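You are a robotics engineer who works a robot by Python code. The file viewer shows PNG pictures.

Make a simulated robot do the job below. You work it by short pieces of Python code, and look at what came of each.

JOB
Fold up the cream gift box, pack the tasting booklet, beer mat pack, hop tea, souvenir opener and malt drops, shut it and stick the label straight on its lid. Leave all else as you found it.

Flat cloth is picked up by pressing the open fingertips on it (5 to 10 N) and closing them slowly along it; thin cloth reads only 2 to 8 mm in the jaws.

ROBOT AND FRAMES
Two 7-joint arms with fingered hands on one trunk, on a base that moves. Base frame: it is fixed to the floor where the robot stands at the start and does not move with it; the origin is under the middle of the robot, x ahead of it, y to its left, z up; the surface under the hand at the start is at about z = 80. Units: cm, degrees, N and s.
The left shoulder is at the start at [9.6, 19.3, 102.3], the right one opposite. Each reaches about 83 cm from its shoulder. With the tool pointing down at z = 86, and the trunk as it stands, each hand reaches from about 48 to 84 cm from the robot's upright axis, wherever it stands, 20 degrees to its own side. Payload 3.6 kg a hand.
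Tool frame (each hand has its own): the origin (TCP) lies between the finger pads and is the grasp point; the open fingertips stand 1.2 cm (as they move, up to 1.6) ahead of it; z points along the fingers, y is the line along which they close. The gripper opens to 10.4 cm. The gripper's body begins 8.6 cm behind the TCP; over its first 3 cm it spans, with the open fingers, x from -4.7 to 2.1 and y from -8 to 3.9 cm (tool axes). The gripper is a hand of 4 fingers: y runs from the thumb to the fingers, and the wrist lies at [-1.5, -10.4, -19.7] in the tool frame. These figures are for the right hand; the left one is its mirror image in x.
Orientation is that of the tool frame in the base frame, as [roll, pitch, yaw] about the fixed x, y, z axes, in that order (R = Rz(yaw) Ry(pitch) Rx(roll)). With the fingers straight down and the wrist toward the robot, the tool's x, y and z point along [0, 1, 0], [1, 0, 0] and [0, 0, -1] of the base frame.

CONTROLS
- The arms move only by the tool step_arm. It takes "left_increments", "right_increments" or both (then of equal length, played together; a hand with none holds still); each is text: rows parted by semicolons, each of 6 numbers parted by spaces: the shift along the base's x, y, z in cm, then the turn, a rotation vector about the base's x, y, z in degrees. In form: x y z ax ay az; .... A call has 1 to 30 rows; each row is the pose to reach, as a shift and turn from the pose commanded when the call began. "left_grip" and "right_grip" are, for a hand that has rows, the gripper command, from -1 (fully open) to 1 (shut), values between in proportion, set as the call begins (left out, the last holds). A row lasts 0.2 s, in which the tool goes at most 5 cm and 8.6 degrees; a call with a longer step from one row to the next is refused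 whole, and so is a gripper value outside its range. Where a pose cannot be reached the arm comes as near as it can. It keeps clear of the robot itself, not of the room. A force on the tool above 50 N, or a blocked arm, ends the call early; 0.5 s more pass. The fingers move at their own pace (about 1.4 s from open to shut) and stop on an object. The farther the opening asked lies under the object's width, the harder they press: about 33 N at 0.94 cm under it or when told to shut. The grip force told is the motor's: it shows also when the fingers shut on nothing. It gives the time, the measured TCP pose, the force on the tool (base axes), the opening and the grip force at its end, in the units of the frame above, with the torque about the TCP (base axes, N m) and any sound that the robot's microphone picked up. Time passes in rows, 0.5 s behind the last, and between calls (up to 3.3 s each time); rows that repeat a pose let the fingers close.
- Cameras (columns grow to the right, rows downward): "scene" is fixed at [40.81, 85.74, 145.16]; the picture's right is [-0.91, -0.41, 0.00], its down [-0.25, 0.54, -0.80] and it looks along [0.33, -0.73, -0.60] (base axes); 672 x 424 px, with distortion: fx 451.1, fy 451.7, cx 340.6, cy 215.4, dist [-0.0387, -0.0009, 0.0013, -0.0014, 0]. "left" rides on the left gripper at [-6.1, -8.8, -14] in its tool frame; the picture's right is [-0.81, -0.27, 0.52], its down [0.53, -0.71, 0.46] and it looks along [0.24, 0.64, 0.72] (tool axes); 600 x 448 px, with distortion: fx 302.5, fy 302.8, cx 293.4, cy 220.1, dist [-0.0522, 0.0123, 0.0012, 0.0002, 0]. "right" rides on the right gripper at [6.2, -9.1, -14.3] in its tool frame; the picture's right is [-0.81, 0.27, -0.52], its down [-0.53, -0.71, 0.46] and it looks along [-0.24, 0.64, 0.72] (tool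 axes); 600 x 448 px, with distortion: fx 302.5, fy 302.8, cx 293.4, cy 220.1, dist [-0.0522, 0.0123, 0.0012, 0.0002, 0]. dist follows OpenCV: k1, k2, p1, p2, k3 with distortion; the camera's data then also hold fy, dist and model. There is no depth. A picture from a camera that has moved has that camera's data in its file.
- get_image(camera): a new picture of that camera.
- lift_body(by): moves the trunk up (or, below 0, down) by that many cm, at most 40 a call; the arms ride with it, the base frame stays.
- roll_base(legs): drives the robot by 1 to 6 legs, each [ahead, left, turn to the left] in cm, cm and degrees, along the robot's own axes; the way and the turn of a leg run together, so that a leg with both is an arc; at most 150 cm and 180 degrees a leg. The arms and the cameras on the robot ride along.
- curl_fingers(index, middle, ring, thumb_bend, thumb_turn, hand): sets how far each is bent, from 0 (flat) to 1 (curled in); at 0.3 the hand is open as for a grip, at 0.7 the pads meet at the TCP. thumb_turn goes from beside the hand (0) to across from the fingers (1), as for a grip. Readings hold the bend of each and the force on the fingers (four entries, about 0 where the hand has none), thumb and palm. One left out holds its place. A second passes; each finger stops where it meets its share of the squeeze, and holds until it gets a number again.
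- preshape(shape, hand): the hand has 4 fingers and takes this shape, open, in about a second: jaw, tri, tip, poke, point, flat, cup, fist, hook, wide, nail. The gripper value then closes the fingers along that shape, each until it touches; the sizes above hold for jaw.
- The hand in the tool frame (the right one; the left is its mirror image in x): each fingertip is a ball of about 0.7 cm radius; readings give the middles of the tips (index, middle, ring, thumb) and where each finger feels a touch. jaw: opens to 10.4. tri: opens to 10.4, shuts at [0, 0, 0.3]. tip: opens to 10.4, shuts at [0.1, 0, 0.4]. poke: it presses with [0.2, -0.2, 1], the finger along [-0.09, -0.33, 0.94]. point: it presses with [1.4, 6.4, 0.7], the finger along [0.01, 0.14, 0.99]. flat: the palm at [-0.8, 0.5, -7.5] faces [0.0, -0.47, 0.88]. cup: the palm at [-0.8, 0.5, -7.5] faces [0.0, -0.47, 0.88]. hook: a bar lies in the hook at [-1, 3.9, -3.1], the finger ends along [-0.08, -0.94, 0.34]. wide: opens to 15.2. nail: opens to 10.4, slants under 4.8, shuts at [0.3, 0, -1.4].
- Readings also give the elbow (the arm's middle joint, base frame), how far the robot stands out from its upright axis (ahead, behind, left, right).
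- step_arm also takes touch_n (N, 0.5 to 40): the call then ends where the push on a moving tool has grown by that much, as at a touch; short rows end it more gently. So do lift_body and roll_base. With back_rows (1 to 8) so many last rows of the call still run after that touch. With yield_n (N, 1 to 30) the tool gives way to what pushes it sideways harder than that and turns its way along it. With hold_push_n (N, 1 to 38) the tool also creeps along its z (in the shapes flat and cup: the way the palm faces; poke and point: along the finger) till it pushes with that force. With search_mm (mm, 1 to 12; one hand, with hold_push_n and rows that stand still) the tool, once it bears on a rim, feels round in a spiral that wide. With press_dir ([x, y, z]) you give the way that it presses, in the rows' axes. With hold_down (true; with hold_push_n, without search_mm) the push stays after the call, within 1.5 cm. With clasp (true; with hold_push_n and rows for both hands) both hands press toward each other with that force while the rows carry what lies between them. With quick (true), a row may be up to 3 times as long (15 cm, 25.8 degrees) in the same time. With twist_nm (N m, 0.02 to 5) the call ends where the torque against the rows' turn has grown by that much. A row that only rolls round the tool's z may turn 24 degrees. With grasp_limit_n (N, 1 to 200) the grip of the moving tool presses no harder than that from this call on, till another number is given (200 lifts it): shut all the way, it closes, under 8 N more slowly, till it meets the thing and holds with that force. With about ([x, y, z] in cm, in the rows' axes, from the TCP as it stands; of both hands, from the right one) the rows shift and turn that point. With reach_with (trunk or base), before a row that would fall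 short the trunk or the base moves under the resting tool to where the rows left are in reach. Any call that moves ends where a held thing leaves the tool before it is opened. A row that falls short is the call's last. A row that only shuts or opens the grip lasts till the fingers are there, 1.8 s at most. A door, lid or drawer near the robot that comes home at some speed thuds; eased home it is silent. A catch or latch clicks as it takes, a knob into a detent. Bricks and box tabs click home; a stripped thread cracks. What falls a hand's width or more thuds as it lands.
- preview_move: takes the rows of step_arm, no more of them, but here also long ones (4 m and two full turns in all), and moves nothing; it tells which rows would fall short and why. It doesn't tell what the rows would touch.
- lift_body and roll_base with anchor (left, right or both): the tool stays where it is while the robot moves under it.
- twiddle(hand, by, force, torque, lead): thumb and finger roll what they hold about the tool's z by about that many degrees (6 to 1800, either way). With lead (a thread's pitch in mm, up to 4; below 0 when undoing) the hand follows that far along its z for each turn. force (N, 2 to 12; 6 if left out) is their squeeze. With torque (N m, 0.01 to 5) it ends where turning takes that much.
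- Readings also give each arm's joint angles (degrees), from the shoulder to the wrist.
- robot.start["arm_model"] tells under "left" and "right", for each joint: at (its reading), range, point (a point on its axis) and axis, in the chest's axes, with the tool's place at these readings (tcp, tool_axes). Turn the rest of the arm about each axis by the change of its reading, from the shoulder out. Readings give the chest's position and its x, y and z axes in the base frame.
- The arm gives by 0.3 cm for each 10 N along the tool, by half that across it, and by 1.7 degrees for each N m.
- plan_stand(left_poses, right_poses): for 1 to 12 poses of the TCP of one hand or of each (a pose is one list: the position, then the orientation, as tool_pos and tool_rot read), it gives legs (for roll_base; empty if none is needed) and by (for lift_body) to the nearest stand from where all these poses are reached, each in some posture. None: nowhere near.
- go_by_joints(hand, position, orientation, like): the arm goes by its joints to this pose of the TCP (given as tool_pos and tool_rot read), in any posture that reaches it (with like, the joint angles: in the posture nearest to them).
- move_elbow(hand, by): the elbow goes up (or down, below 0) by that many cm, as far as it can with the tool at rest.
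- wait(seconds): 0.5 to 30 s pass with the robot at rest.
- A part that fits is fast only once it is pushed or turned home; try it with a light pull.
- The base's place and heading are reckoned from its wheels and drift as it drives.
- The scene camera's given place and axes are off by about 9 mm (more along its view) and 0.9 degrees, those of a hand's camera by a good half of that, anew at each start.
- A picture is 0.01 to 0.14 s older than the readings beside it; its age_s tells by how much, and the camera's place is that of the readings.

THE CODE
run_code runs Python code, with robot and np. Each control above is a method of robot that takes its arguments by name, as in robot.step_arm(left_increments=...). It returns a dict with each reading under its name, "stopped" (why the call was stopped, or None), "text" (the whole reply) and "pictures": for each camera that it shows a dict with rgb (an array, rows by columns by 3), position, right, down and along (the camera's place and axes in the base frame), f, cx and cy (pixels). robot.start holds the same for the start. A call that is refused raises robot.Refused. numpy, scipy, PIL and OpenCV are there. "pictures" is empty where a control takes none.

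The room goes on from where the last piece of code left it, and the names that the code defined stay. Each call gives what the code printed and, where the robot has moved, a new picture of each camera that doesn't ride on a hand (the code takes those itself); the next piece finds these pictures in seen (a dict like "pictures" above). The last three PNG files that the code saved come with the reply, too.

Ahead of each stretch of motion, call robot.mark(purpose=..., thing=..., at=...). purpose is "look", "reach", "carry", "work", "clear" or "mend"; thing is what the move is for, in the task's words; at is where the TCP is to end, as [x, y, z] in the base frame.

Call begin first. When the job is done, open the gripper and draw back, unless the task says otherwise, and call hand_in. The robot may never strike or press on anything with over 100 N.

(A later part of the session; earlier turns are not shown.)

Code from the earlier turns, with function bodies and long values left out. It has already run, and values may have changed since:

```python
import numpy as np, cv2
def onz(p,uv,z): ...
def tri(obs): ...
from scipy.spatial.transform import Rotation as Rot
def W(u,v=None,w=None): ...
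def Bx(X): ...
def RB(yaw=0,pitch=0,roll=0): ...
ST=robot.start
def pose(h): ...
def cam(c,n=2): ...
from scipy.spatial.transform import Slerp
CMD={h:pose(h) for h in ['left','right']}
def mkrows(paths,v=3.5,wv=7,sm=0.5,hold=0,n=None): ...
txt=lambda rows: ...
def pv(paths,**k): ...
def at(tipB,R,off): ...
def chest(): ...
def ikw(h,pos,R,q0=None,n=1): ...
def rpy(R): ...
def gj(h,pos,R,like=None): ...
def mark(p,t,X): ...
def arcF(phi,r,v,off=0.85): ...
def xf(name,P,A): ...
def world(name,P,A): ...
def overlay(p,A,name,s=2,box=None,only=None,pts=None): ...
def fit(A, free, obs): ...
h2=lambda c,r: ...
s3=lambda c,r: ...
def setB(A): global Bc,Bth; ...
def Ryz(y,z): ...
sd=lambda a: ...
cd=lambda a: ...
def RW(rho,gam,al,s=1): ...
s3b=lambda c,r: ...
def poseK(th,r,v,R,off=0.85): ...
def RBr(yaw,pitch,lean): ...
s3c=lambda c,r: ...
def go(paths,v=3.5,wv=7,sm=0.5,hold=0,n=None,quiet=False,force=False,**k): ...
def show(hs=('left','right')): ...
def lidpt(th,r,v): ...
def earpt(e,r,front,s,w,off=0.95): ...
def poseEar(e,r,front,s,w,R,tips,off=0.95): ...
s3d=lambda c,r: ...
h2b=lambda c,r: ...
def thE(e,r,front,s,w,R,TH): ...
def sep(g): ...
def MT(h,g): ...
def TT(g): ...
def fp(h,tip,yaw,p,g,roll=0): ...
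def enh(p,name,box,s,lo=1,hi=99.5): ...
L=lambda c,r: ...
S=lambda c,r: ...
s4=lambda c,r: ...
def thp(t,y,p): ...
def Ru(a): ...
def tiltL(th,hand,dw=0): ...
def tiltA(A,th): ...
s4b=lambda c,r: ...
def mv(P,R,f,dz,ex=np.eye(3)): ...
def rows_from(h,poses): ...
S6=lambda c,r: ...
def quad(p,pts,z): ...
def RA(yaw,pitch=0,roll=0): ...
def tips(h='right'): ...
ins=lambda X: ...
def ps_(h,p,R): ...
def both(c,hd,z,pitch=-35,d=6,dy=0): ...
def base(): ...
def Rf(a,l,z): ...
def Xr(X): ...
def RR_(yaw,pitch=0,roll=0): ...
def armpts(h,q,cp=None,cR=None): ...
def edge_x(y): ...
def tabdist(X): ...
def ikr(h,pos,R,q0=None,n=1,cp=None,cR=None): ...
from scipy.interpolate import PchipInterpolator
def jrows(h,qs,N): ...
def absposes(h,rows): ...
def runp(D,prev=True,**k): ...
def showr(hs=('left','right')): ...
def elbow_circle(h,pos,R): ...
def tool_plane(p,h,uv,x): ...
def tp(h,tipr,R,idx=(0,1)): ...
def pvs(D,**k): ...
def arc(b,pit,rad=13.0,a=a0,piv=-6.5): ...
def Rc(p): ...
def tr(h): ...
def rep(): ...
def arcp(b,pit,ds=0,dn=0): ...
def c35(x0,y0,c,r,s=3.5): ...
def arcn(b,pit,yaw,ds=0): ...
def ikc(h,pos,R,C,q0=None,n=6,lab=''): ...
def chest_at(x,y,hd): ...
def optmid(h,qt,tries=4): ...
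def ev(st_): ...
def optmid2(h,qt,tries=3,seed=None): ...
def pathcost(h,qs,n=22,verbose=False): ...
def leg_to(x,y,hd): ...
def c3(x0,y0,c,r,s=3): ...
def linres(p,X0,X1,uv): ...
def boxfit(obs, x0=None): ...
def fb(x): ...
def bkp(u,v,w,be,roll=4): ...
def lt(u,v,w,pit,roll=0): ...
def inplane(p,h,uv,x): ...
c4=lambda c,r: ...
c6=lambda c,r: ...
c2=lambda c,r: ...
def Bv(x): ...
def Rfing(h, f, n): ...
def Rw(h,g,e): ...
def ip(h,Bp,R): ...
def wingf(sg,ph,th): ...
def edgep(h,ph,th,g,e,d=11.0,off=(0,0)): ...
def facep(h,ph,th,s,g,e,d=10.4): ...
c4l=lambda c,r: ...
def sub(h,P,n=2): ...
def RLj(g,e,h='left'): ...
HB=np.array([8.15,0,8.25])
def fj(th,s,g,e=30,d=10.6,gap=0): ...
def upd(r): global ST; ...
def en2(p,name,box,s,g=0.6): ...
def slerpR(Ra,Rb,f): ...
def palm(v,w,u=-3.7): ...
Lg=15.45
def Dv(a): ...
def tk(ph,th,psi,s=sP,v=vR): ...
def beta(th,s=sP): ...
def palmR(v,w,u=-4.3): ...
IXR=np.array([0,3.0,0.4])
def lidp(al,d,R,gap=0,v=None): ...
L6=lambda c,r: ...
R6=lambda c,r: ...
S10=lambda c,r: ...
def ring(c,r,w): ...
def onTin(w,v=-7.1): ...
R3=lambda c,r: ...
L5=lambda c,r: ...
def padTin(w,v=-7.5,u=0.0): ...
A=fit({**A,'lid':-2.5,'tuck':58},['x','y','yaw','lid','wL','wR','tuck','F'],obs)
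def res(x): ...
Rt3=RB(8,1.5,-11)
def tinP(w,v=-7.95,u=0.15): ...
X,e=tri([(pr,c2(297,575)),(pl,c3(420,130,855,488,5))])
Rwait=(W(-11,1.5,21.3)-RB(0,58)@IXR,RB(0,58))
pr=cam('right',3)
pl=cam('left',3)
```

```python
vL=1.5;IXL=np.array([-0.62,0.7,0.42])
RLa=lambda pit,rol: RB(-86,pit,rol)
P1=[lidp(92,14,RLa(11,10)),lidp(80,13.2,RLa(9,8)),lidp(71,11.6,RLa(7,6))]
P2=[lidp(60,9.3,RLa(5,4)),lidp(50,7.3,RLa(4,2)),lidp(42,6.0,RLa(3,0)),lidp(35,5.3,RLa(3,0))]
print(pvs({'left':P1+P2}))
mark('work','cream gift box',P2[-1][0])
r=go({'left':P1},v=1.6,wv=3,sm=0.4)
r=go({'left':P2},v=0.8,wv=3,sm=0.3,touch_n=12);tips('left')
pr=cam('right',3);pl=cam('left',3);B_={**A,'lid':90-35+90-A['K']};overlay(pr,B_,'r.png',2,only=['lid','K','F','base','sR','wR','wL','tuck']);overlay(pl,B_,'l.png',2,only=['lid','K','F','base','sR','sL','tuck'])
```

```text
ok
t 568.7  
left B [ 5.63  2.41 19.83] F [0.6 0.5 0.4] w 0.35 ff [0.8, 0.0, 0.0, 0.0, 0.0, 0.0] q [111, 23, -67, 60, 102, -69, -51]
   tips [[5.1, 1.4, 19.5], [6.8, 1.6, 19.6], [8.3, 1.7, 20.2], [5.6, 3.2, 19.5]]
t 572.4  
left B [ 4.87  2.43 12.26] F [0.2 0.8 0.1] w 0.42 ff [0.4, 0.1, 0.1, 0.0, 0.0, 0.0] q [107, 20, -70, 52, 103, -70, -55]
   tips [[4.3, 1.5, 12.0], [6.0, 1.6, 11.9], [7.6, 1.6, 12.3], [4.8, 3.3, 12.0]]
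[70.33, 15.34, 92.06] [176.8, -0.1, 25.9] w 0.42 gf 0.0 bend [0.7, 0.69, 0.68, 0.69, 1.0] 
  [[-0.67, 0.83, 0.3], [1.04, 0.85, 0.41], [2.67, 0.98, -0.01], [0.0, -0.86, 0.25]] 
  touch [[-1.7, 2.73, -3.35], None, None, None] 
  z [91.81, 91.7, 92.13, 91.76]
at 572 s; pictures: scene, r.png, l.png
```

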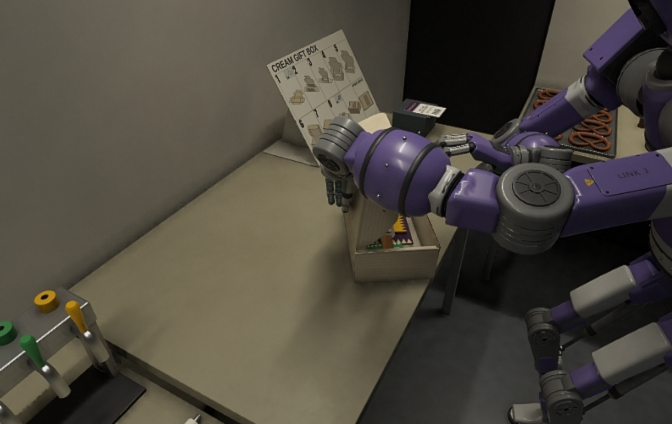

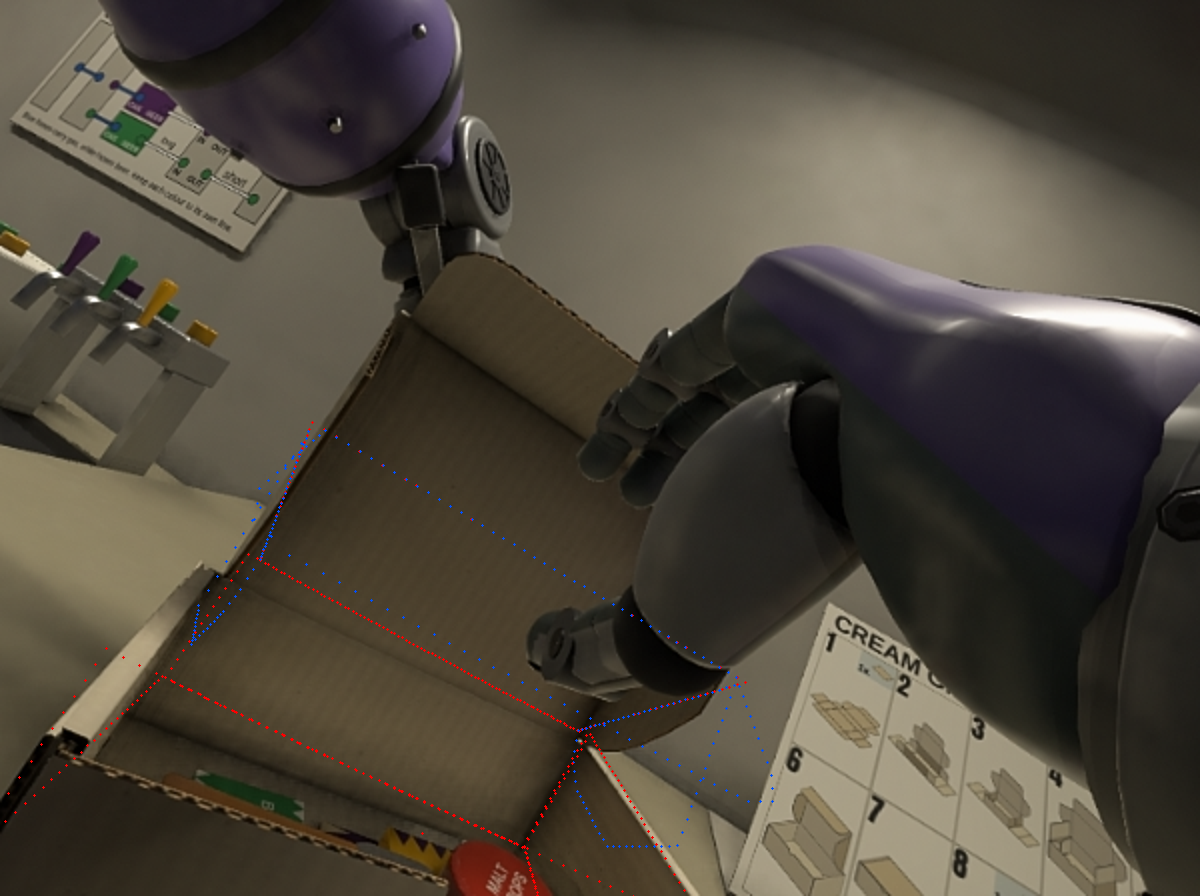

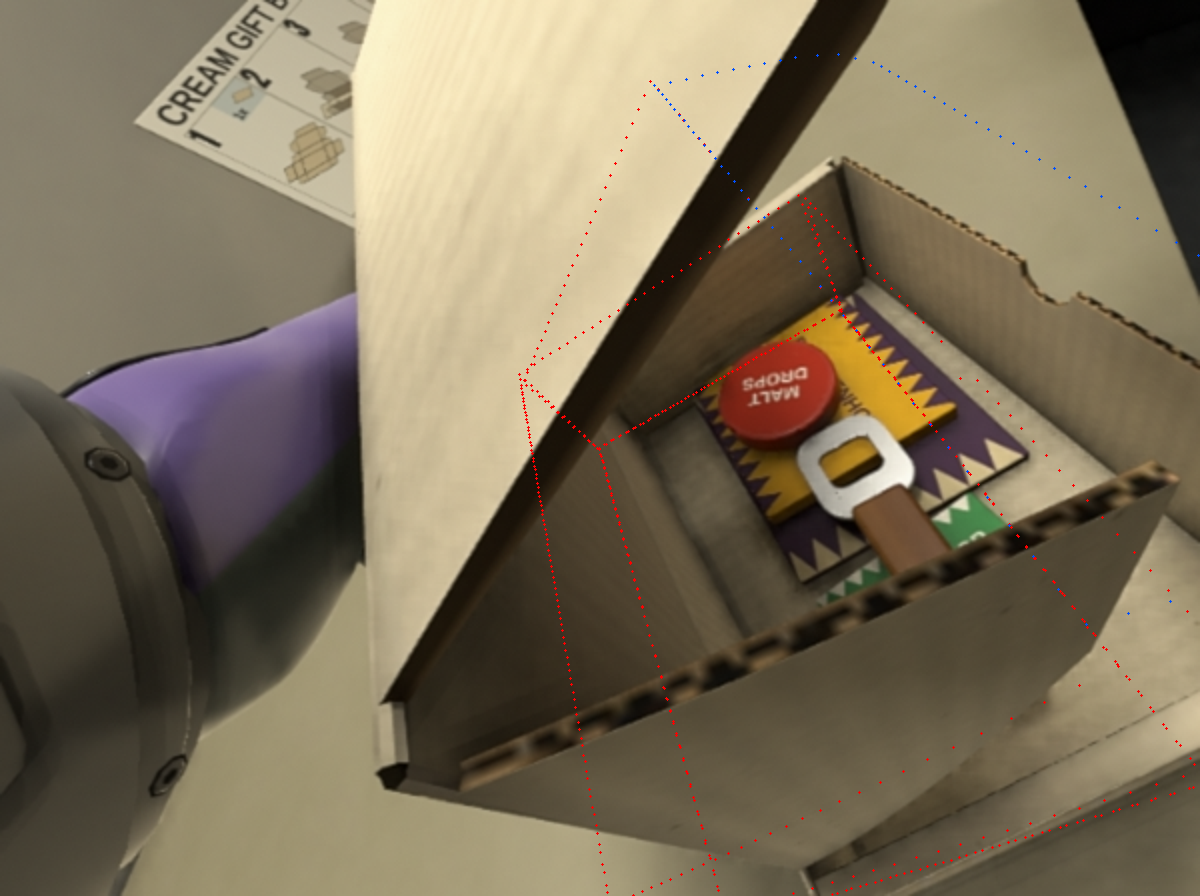

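```python
obs=[(pl,'lid',[31.25,11.0],c2(392,775)),(pl,'F',[-15.8,-11.8],c2(843,161)),(pl,'wL',[28.2,17.95],c2(1165,473)),(pl,'wL',[22.6,17.95],c2(1090,652)),(pl,'F',[-15.8,-1.2],c2(1022,260)),(pl,'F',[-15.8,1.2],c2(1080,296)),(pl,'base',[-7.8,-11.7],c2(864,281)),
(pr,'lid',[31.25,11.0],c2(402,314)),(pr,'F',[-15.8,11.8],c2(55,742)),(pr,'K',[15.8,-11.1],c2(581,743)),(pr,'K',[15.8,11.1],c2(222,575)),(pr,'F',[[-15.8,-11],[-15.8,11]],c2(300,834)),(pr,'tuck',[[38.6,-8],[38.6,8]],c2(570,307))]
Aold=A
A=fit({**A,'lid':9,'x':A['x']-4,'y':A['y']-1.5},['x','y','yaw','lid','wL','tuck','F'],obs);setB(A);show()
print('cam L',Bx(pl['position']).round(1),'corners x',[world('base',c,A)[0].round(1) for c in ([-7.95,11.95],[-7.95,-11.95])])
overlay(pr,A,'r.png',2,only=['lid','K','F','base','sR','wR','wL','tuck']);overlay(pl,A,'l.png',2,only=['lid','K','F','base','sR','sL','wL'])
```

```text
{'x': 63.16, 'y': 9.57, 'yaw': 28.58, 'lid': 9.51, 'wL': 95.33, 'tuck': 57.56, 'F': 88.83} res [-0.1 -0.2 -0.7 -1.9  0.4 -0.2 -9.3  0.6 -1.1  0.7 -0.7  0.4  4.3 -1.5
  0.5 -1.7 -2.6  2.4 -1.5  1.  -0.7 -0.6  0.8  0. ]
t 572.4  
left B [ 9.06  1.64 12.26] F [0.3 0.8 0.1] w 0.42 ff [0.4, 0.1, 0.1, 0.0, 0.0, 0.0] q [107, 20, -70, 52, 103, -70, -55]
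   tips [[8.4, 0.8, 12.0], [10.1, 0.7, 11.9], [11.7, 0.5, 12.3], [9.1, 2.5, 12.0]]
right B [-8.84  2.91 18.8 ] F [ 0.4 -0.2  0.2] w 4.56 ff [0.0, 0.0, 0.0, 0.0, 0.0, 0.0] q [63, 26, -77, 136, -51, -86, 67]
   tips [[-6.9, 3.3, 21.2], [-7.0, 1.7, 21.1], [-7.5, -0.0, 21.3], [-10.2, 3.1, 16.0]]
cam L [ 2.9 12.5 26.8] corners x [array([50.5, 16.3, 80.3]), array([61.9, -4.7, 80.1])]
at 572 s; pictures: r.png, l.png
```

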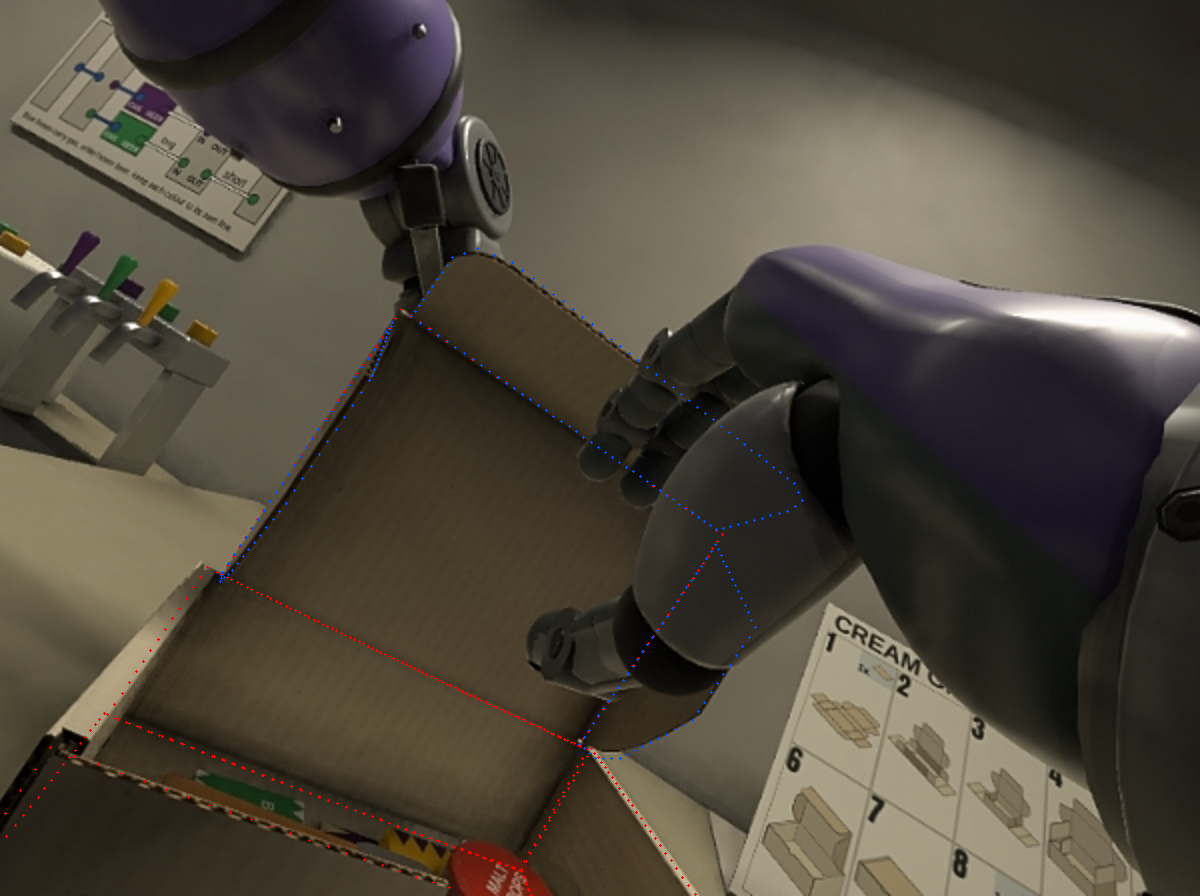

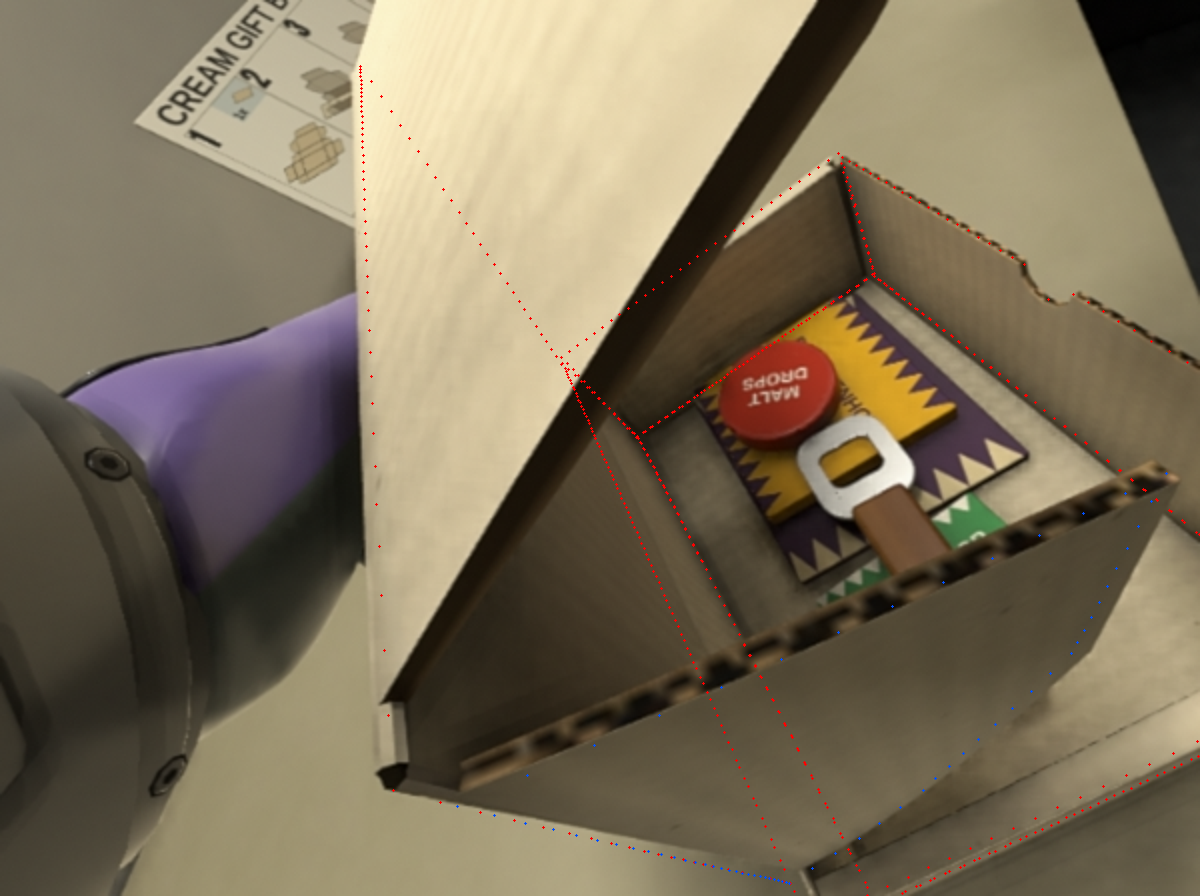

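```python
TH=np.array([0,-3.0,0.3]);Rr=RB(-4,55)
def thp(u,v,w): return (W(u,v,w)-Rr@TH,Rr)
pL,RLn=pose('left')
P=[thp(-10.3,1.8,10.5),thp(-9.6,1.3,6.0)]
print(pvs({'right':P+[thp(-4.7,1.0,5.8)]}))
mark('mend','cream gift box',thp(-4.7,1,5.8)[0])
r=go({'right':P,'left':[(CMD['left'][0]+Bv([2.0,0.8,0]),CMD['left'][1])]},v=3,sm=0.4,quiet=True)
r=go({'right':[thp(-4.7,0.8,5.8)],'left':[(CMD['left'][0]+Bv([4.2,0.0,0]),CMD['left'][1])]},v=1.2)
pr=cam('right',3);pl=cam('left',3);overlay(pr,None,'r.png',2);overlay(pl,None,'l.png',2)
```

```text
ok
Traceback (most recent call last):
  File "code293", line 9, in <module>
    r=go({'right':[thp(-4.7,0.8,5.8)],'left':[(CMD['left'][0]+Bv([4.2,0.0,0]),CMD['left'][1])]},v=1.2)
  File "code45", line 6, in go
    if 'fall short' in t: raise RuntimeError(t[:600])
                          ^^^^^^^^^^^^^^^^^^^^^^^^^^^
RuntimeError: left hand would fall short: row 4, 5, 6 (row 4: the arm is stretched; short by 0.9 cm and 0.0 degrees; the last pose is in reach with the trunk moved by -15.0 cm; with reach_with the robot looks for a place from which the rows are in reach)
left fingertips at the last pose, as now bent (base frame): [[75.3, 17.9, 91.7], [76.8, 18.7, 91.7], [78.3, 19.3, 92.1], [75.0, 19.8, 91.7]]
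right fingertips at the last pose, as now bent (base frame): [[61.5, 10.1, 90.2], [62.2, 8.5, 90.2], [62.6, 6.9, 90.5], [58.5, 8.0, 85.3]]
at 574 s; pictures: scene
```

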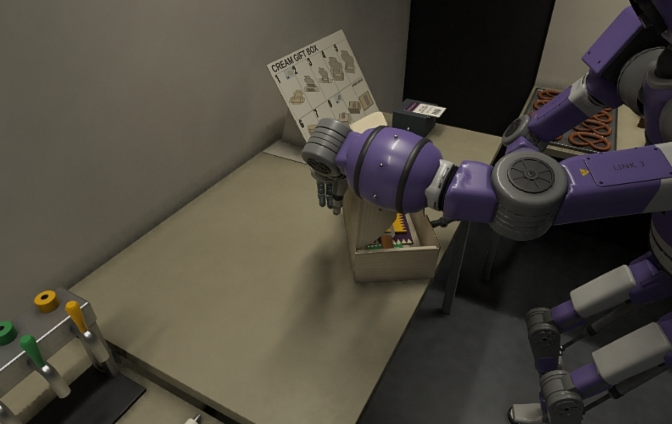

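```python
D={'right':[thp(-5.2,0.8,5.8)],'left':[(CMD['left'][0]+Bv([2.9,0.0,0]),RB(-88,3,2))]}
print(pvs(D))
r=go(D,v=1.2)
pr=cam('right',3);pl=cam('left',3);overlay(pr,None,'r.png',2);overlay(pl,None,'l.png',2)
```

```text
ok
t 575.4  
right B [-3.87  0.86  8.29] F [0.2 0.5 0. ] w 4.61 ff [0.0, 0.0, 0.0, 0.0, 0.7, 0.0] q [62, 31, -78, 117, -52, -71, 87]
   tips [[-1.8, 1.3, 10.6], [-1.9, -0.3, 10.5], [-2.3, -2.0, 10.7], [-5.4, 1.0, 5.6]]
left B [14.08  2.37 12.12] F [ 0.2  0.6 -0.3] w 0.42 ff [0.0, 0.0, 0.0, 0.0, 0.1, 0.0] q [110, 11, -68, 30, 103, -70, -65]
   tips [[13.5, 1.5, 11.6], [15.2, 1.5, 11.8], [16.8, 1.5, 12.3], [14.1, 3.2, 11.8]]
at 575 s; pictures: scene, r.png, l.png
```

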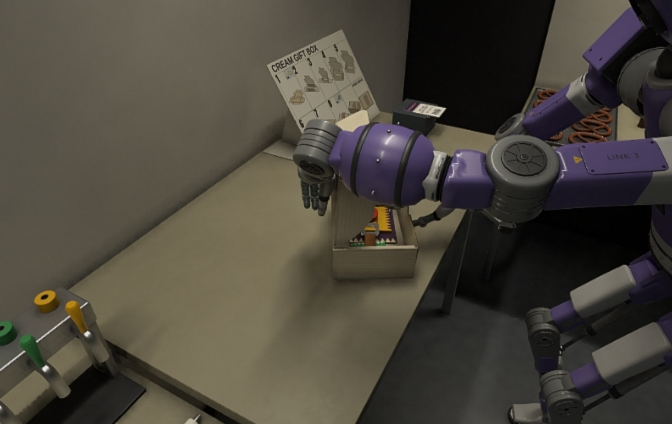

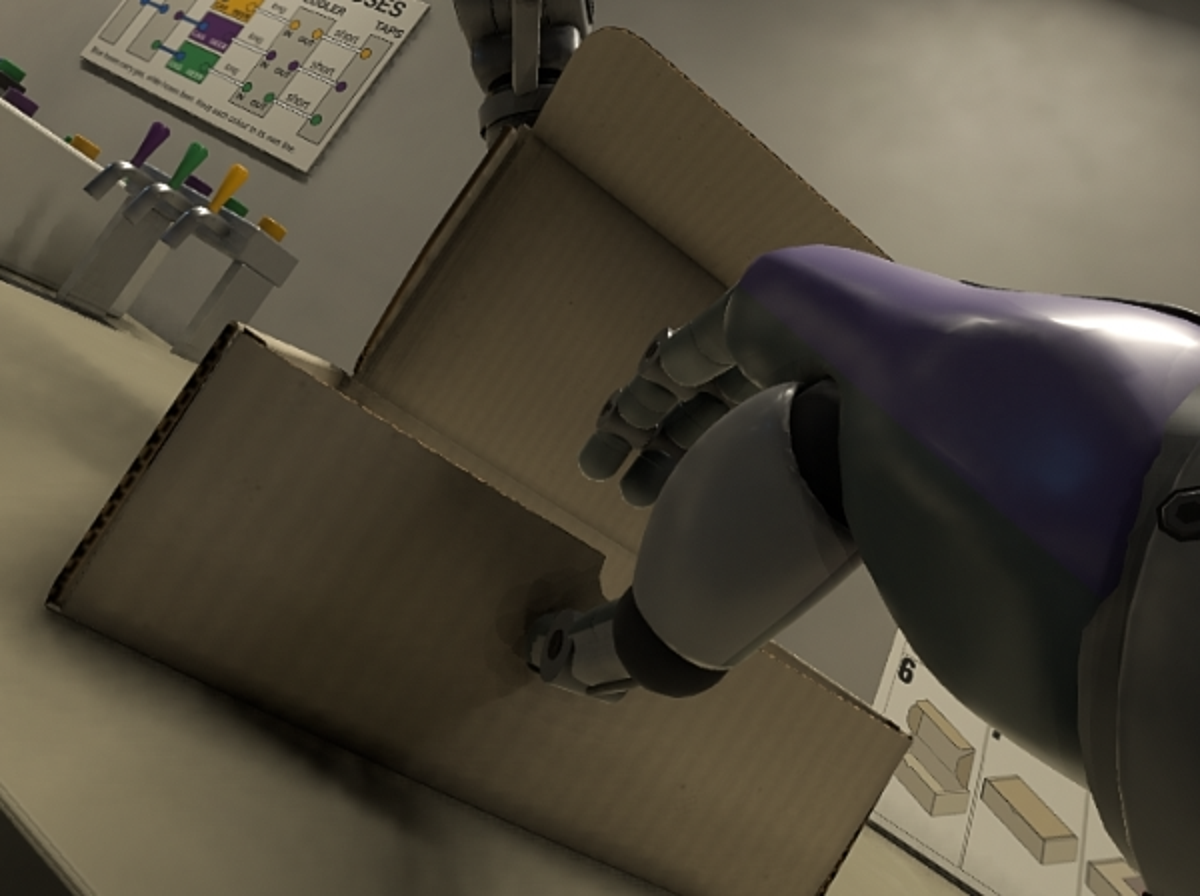

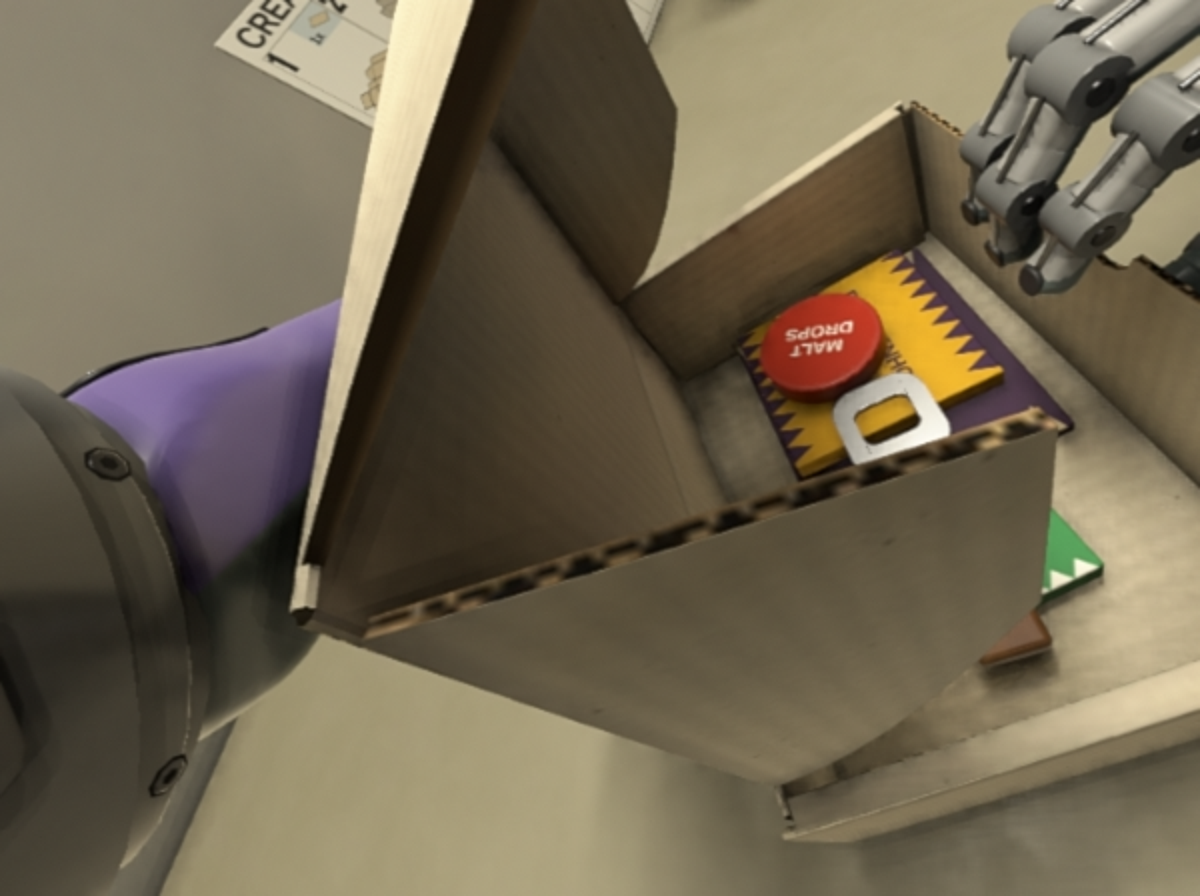

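```python
obs=[(pl,'lid',[31.25,11.0],c2(305,612)),(pl,'F',[-15.8,-11.8],c2(912,103)),(pl,'wL',[28.2,17.95],c2(1045,418)),(pl,'wL',[22.6,17.95],c2(1040,598)),(pl,'wR',[22.6,-17.95],c2(677,108)),(pl,'K',[15.8,-11.1],c2(621,303)),(pl,'F',[-15.8,1.2],c2(1140,260)),
(pr,'lid',[31.25,11.0],c2(522,128)),(pr,'F',[-15.8,11.8],c2(237,326)),(pr,'F',[-15.8,-11.8],c2(910,737)),(pr,'K',[15.8,11.1],c2(356,377)),(pr,'base',[-8.05,11.95],c2(52,605)),(pr,'tuck',[[38.6,-8],[38.6,8]],c2(760,148))]
A=fit({**A,'lid':0,'x':A['x']+3,'y':A['y']+1.5},['x','y','yaw','lid','wL','wR','tuck','F'],obs);setB(A);show()
print('cam L',Bx(pl['position']).round(1),'alpha',180-A['K']-A['lid'])
vR=0.3;vL=0.8
def crease(al): a=np.radians(al);return HB+Lg*np.array([-np.cos(a),0,np.sin(a)])
def tuckp(al,th,s,R,gap=0):
    om=np.radians(90-al+th);X=crease(al)+s*np.array([-np.sin(om),0,np.cos(om)])+(0.8+gap)*np.array([np.cos(om),0,np.sin(om)]);X[1]=vR
    return (W(*X)-R@np.array([-0.25,3.0,0.4]),R)
SCH=[(90,58,5.0,62,3.8,0.5),(78,64,5.0,62,3.8,0.5),(66,71,5.1,60,3.8,0.3),(55,78,5.2,58,3.7,0.1),(45,85,5.2,58,3.4,0),(38,92,5.2,58,3.3,0),(32,100,5.2,58,3.3,0),(27,103,5.2,58,3.3,0)]
qr=ST['right_joint angles'];ql=ST['left_joint angles']
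for al,th,s_,ps_,d,g in SCH:
    a=tuckp(al,th,s_,RB(0,ps_));b=lidp(al,d,RB(-86,3,0),gap=g);print(al,Bx(a[0]).round(1),Bx(b[0]).round(1));qr=ikw('right',*a,qr);ql=ikw('left',*b,ql)
```

```text
{'x': 66.41, 'y': 10.57, 'yaw': 25.18, 'lid': 6.72, 'wL': 95.29, 'wR': 83.88, 'tuck': 66.63, 'F': 89.67} res [ -4.2  -2.1  -0.5  -0.3   1.   -1.   -8.1   0.9  -0.3   0.4  -5.2   3.1
  -1.4   1.    2.2  -3.8  -0.7  -3.4   1.4   3.4  -3.3  -1.2 -12.4  -0.
  -0. ]
t 575.4  
left B [10.54  3.68 12.12] F [ 0.2  0.6 -0.3] w 0.42 ff [0.0, 0.0, 0.0, 0.0, 0.1, 0.0] q [110, 11, -68, 30, 103, -70, -65]
   tips [[10.0, 2.8, 11.6], [11.7, 2.9, 11.8], [13.3, 3.0, 12.3], [10.5, 4.5, 11.8]]
right B [-7.28  1.11  8.29] F [0.1 0.5 0. ] w 4.61 ff [0.0, 0.0, 0.0, 0.0, 0.7, 0.0] q [62, 31, -78, 117, -52, -71, 87]
   tips [[-5.2, 1.7, 10.6], [-5.2, 0.1, 10.5], [-5.5, -1.7, 10.7], [-8.8, 1.2, 5.6]]
cam L [ 2.2 13.7 26.6] alpha 84.86339505689628
90 [ 2.6  0.6 24.6] [10.1  1.6 12.4]
right q [ 67.  19. -52. 114. -36. -57.  62.] err 0.0 margin 30 elbowB [-36. -22.  13.] wristB [-20.  -1.  25.]
left q [111.   1. -50.  15.  87. -76. -71.] err 0.16 margin 13 elbowB [-17.  20.  33.] wristB [10. 13. 32.]
78 [-1.5  0.5 22.9] [ 9.2  1.6 12.6]
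right q [ 58.  19. -50. 122. -40. -58.  59.] err 0.0 margin 22 elbowB [-39. -22.  10.] wristB [-24.  -1.  23.]
left q [108.   7. -56.  27.  92. -75. -64.] err 0.01 margin 25 elbowB [-17.  23.  31.] wristB [10. 13. 32.]
66 [-5.1  0.6 20.3] [ 8.2  1.6 12.6]
right q [ 50.  19. -49. 127. -44. -57.  57.] err 0.0 margin 17 elbowB [-43. -21.   8.] wristB [-27.  -1.  21.]
left q [106.  11. -59.  37.  93. -74. -59.] err 0.0 margin 34 elbowB [-17.  25.  30.] wristB [ 9. 13. 32.]
55 [-7.7  0.6 17.3] [ 7.4  1.6 12.2]
right q [ 42.  20. -49. 129. -48. -56.  57.] err 0.0 margin 15 elbowB [-47. -21.   7.] wristB [-30.  -1.  19.]
left q [105.  13. -60.  43.  93. -73. -56.] err 0.0 margin 36 elbowB [-17.  27.  29.] wristB [ 8. 13. 31.]
45 [-9.2  0.6 14.1] [ 6.9  1.6 11.6]
right q [ 37.  21. -49. 127. -55. -52.  63.] err 0.0 margin 17 elbowB [-50. -21.   6.] wristB [-31.  -1.  16.]
left q [104.  15. -60.  46.  93. -72. -54.] err 0.0 margin 38 elbowB [-17.  27.  29.] wristB [ 8. 13. 31.]
38 [-9.7  0.6 11.7] [ 6.6  1.6 11.3]
right q [ 34.  22. -50. 125. -60. -49.  68.] err 0.0 margin 19 elbowB [-51. -21.   6.] wristB [-32.  -1.  13.]
left q [103.  15. -61.  47.  93. -72. -54.] err 0.0 margin 38 elbowB [-18.  28.  28.] wristB [ 7. 13. 30.]
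32 [-9.6  0.6  9.6] [ 6.4  1.6 11.1]
right q [ 33.  22. -50. 121. -65. -48.  73.] err 0.0 margin 23 elbowB [-52. -21.   6.] wristB [-32.  -1.  11.]
left q [103.  16. -61.  49.  93. -71. -53.] err 0.0 margin 39 elbowB [-18.  28.  28.] wristB [ 7. 13. 30.]
27 [-9.6  0.6  8.1] [ 6.2  1.6 10.9]
right q [ 32.  22. -50. 119. -68. -47.  77.] err 0.0 margin 25 elbowB [-52. -21.   6.] wristB [-32.  -1.  10.]
left q [102.  16. -61.  50.  93. -71. -53.] err 0.0 margin 39 elbowB [-18.  28.  28.] wristB [ 7. 13. 30.]
at 575 s; pictures: none, as the robot has not moved
```

```python
pr=cam('right',3);pl=cam('left',3)
overlay(pr,A,'r.png',2,only=['lid','K','F','base','sR','wR','wL','tuck']);overlay(pl,A,'l.png',2,only=['lid','K','F','base','sR','sL','wL','wR'])
```

```text
at 575 s; pictures: r.png, l.png
```

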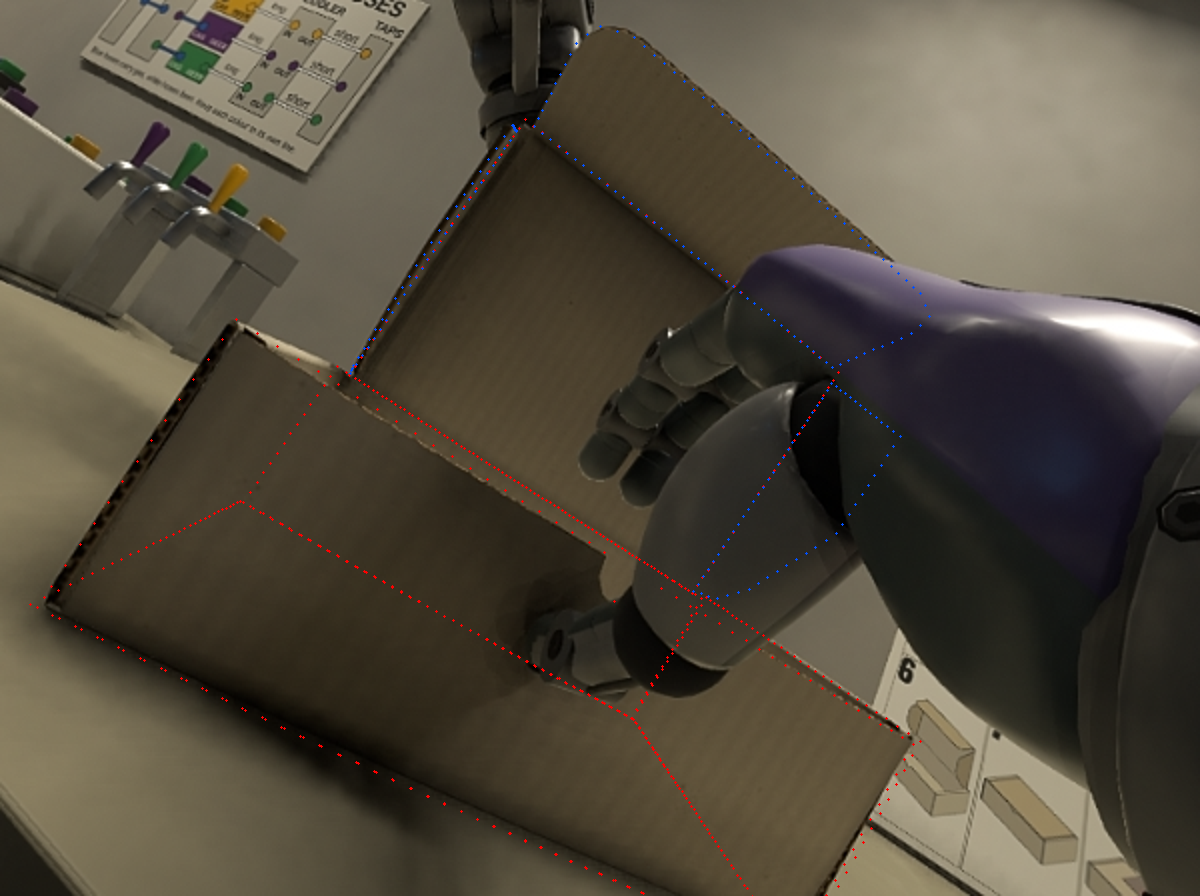

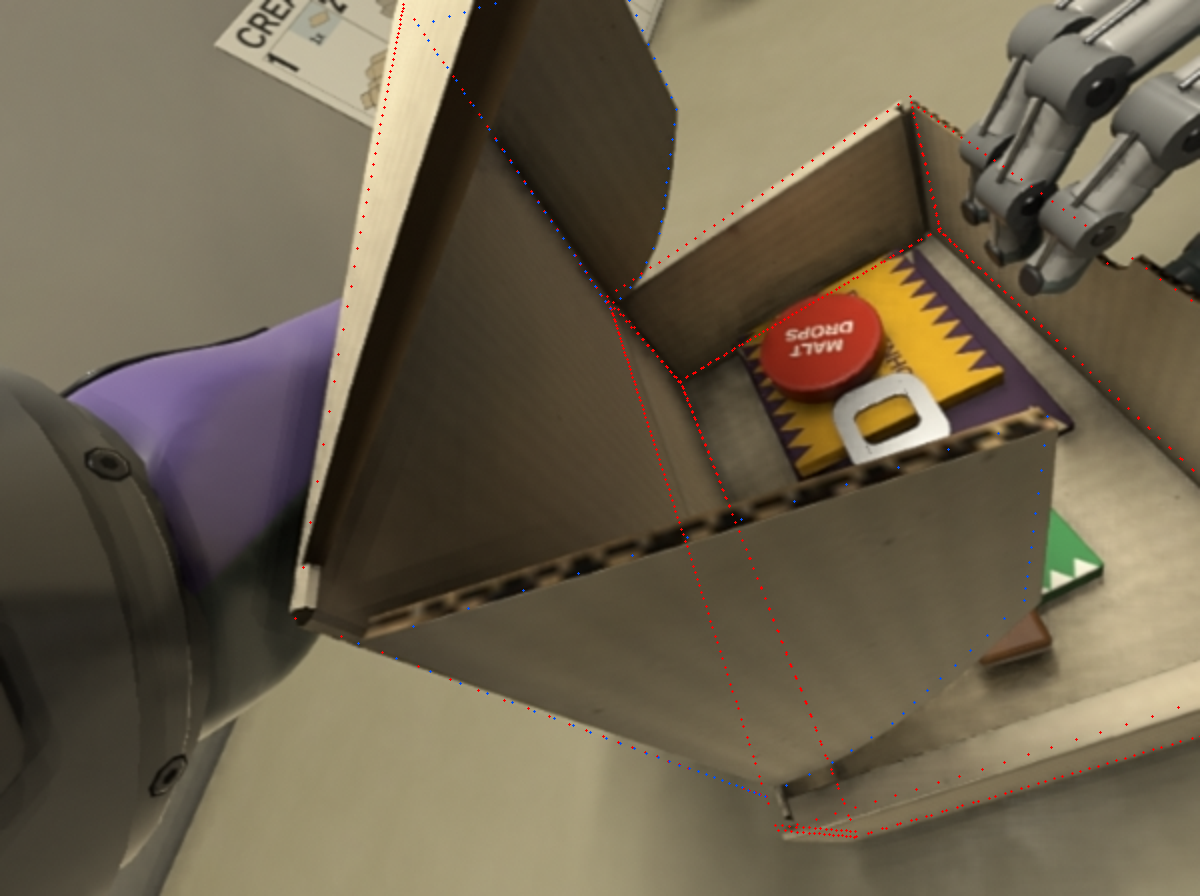

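```python
vR=0.1
def fR(u,w,ps_,v=vR): R=RB(0,ps_);return (W(u,v,w)-R@np.array([-0.25,3.0,0.4]),R)
PA=[fR(-7,14,57),fR(-5.5,24,60),fR(-1,29.2,62),tuckp(85,57,5.0,RB(0,62),gap=0.7)]
mark('reach','cream gift box',PA[-1][0])
r=go({'right':PA},v=3.5,sm=0.5,quiet=True)
RL0=RB(-86,3,0)
PRr=[tuckp(al,th,s_,RB(0,ps_)) for al,th,s_,ps_,d,g in SCH[1:4]]
PLl=[lidp(al,d,RL0,gap=g,v=v_) for (al,th,s_,ps_,d,g),v_ in zip(SCH[1:4],(2.6,1.6,0.6))]
def sync(D,ns,**kw):
    # waypoints reached together, ns rows per leg
    rows={}
    for h,P in D.items():
        p0,R0=CMD[h];pts=[(p0,R0)]+list(P);t=np.r_[0,np.cumsum(ns)];k=np.arange(1,t[-1]+1)
        Pp=PchipInterpolator(t,np.array([p[0] for p in pts]))(k);sl=Slerp(t,Rot.from_matrix(np.array([p[1] for p in pts])))
        rows[h]=np.c_[Pp-p0,(sl(k)*Rot.from_matrix(R0).inv()).as_rotvec(degrees=True)]
    a={h+'_increments':txt(x) for h,x in rows.items()};t=robot.preview_move(**a)['text']
    if 'fall short' in t: raise RuntimeError(t[:500])
    r=upd(robot.step_arm(**a,**kw))
    for h,P in D.items(): CMD[h]=pose(h) if r['stopped'] else (P[-1][0],P[-1][1])
    show(list(D));return r
mark('work','cream gift box',PRr[-1][0])
r=sync({'right':PRr,'left':PLl},[3,3,3]);tips('right');tips('left')
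pr=cam('right',3);pl=cam('left',3);B_={**A,'lid':180-55-A['K'],'tuck':78};overlay(pr,B_,'r.png',2,only=['lid','K','F','base','sR','wR','wL','tuck']);overlay(pl,B_,'l.png',2,only=['lid','K','F','base','sR','sL','tuck','wL'])
```

```text
t 580.0  
right B [-7.79  0.42 17.21] F [-1.4 -0.3  1.3] w 4.55 ff [0.1, 1.6, 0.1, 0.0, 0.1, 0.1] q [67, 33, -74, 130, -45, -75, 77]
   tips [[-5.9, 1.0, 19.6], [-5.8, -0.6, 19.6], [-6.1, -2.4, 19.7], [-9.2, 0.5, 14.4]]
left B [ 7.41  1.7  12.02] F [2.6 1.6 1.8] w 0.3 ff [2.7, 0.0, 0.1, 0.0, 0.0, 0.1] q [107, 15, -69, 44, 101, -69, -56]
   tips [[6.9, 1.0, 11.6], [8.5, 0.9, 11.7], [10.1, 0.9, 12.1], [7.3, 2.5, 11.7]]
[59.18, 7.63, 97.01] [122.5, 0.4, 115.4] w 4.55 gf 0.1 bend [0.53, 0.53, 0.53, 0.53, 1.0] 
  [[0.6, 3.04, 0.34], [-1.02, 3.02, 0.39], [-2.8, 3.0, 0.03], [0.07, -3.11, 0.36]] 
  touch [None, [-1.15, 2.87, 1.19], None, None] 
  z [99.39, 99.35, 99.54, 94.19]
[72.39, 15.26, 91.82] [177.1, -0.1, 29.3] w 0.3 gf 0.0 bend [0.7, 0.69, 0.68, 0.69, 1.0] 
  [[-0.51, 0.63, 0.46], [1.04, 0.85, 0.41], [2.67, 0.98, -0.01], [0.0, -0.86, 0.25]] 
  touch [[-0.94, 0.82, 1.25], None, None, None] 
  z [91.39, 91.46, 91.88, 91.53]
at 580 s; pictures: scene, r.png, l.png
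```

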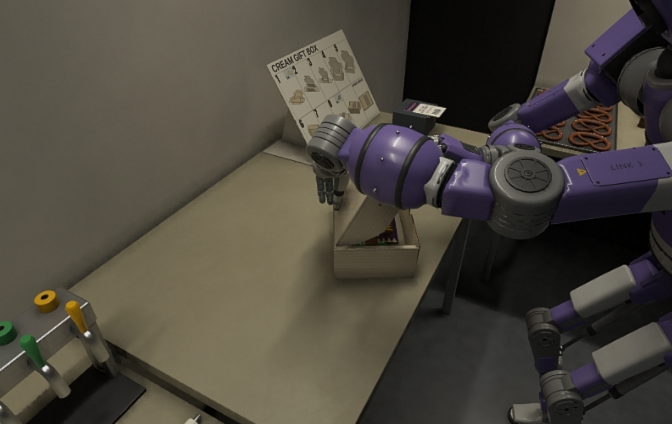

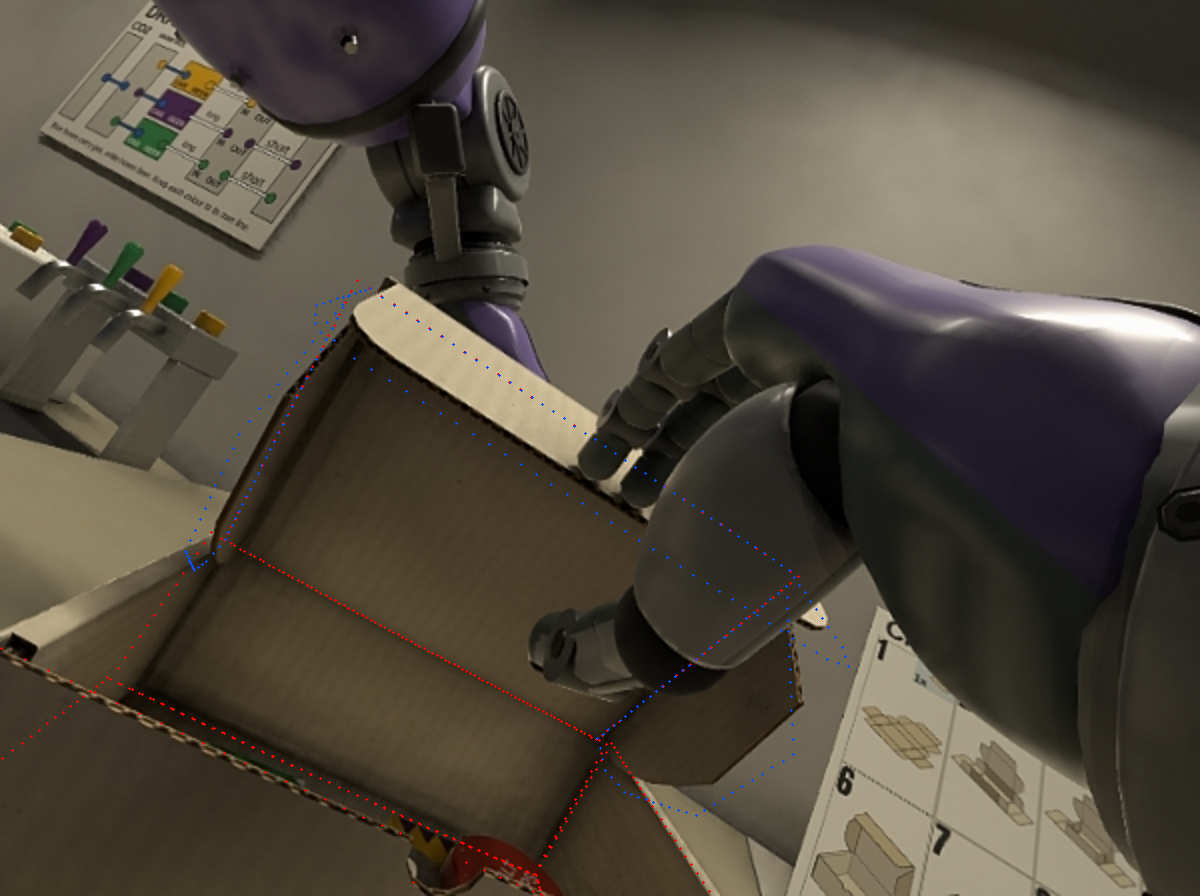

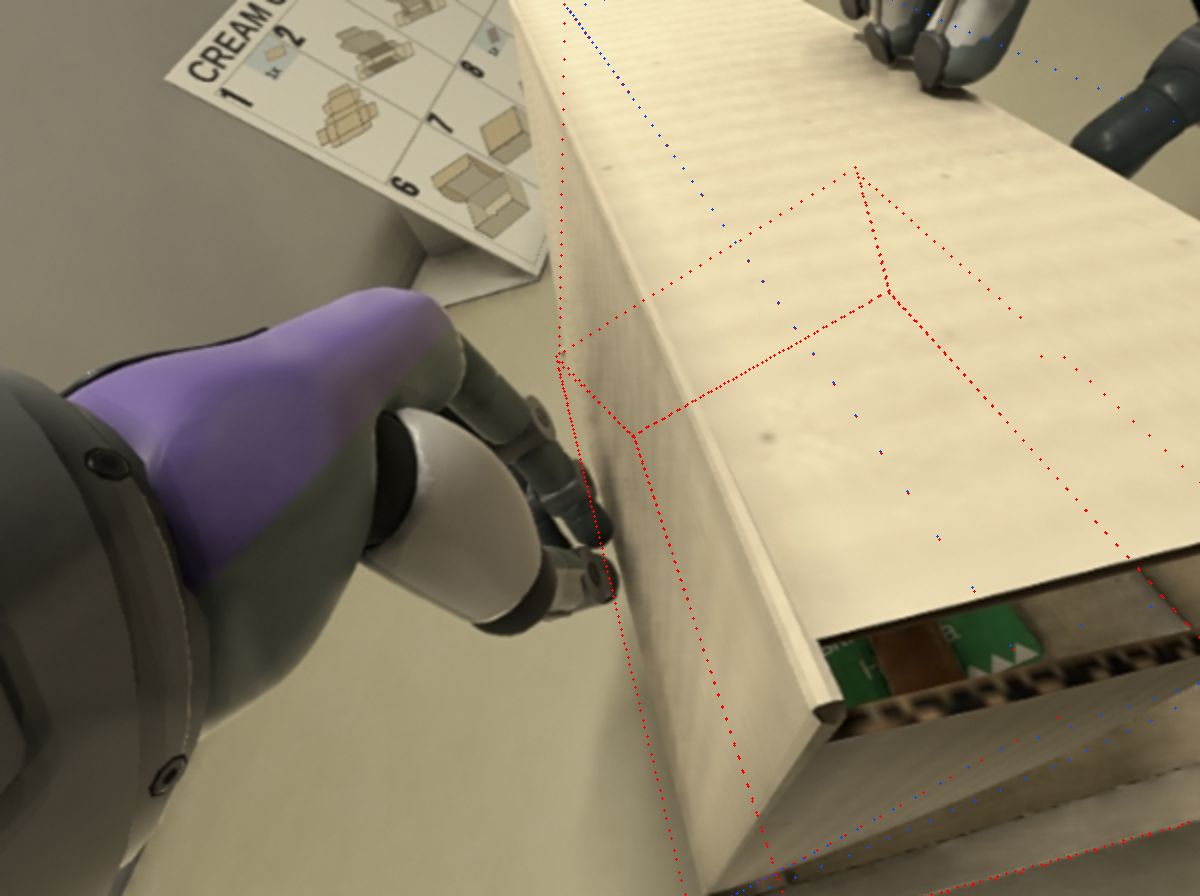

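```python
obs=[(pl,'lid',[31.25,11.0],c2(830,712)),(pl,'lid',[31.25,-11.0],c2(512,5)),(pl,'tuck',[[38.6,-8],[38.6,8]],c2(1100,163)),(pl,'K',[15.8,11.1],c2(706,893)),
(pr,'lid',[31.25,11.0],c2(390,283)),(pr,'tuck',[[38.6,-8],[38.6,8]],c2(480,410)),(pr,'wR',[28.2,-17.95],c2(800,703)),(pr,'wR',[22.6,-17.95],c2(714,783)),(pr,'wL',[28.2,17.95],c2(290,397)),(pr,'wL',[22.6,17.95],c2(217,523)),(pr,'K',[15.8,-11.1],c2(603,742)),(pr,'F',[-15.8,1.2],c2(413,838)),(pr,'F',[[-15.8,-11],[-15.8,11]],c2(200,745)),(pr,'K',[[15.8,-11],[15.8,11]],c2(400,637)),(pr,'K',[[7.95,-11],[7.95,11]],c2(330,778))]
A2=fit({**A,'lid':30,'tuck':72},['x','y','yaw','K','lid','wL','wR','tuck','F'],obs)
print('alpha',180-A2['K']-A2['lid'],'hinge',Bx(world('lid',[15.8,0],A2)).round(2),'crease',Bx(world('lid',[31.25,0],A2)).round(2),'tip',Bx(world('tuck',[38.6,0],A2)).round(2))
for h,i in (('left',0),('right',1)): print(h,Bx(pose(h)[0]+pose(h)[1]@np.array(ST[h+'_touch'][i])).round(2))
```

```text
{'x': 66.85, 'y': 10.51, 'yaw': 25.86, 'K': 93.93, 'lid': 23.08, 'wL': 96.61, 'wR': 87.31, 'tuck': 89.48, 'F': 86.54} res [-0.5 -0.8 -4.  -0.8  0.8  0.1  6.4 -3.2 -6.   2.   0.2  1.  -3.3  1.5
 -0.3 -0.6  0.4  0.8 -1.8  0.3 -4.2 -0.3  0.4  0.6  0.2]
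alpha 62.994540099333406 hinge [[ 7.78 -0.18  8.23]] crease [[ 0.77 -0.33 22.  ]] tip [[-5.81 -0.39 18.72]]
left [ 6.53  0.76 10.81]
right [-5.24 -0.71 19.  ]
at 580 s; pictures: none, as the robot has not moved
```

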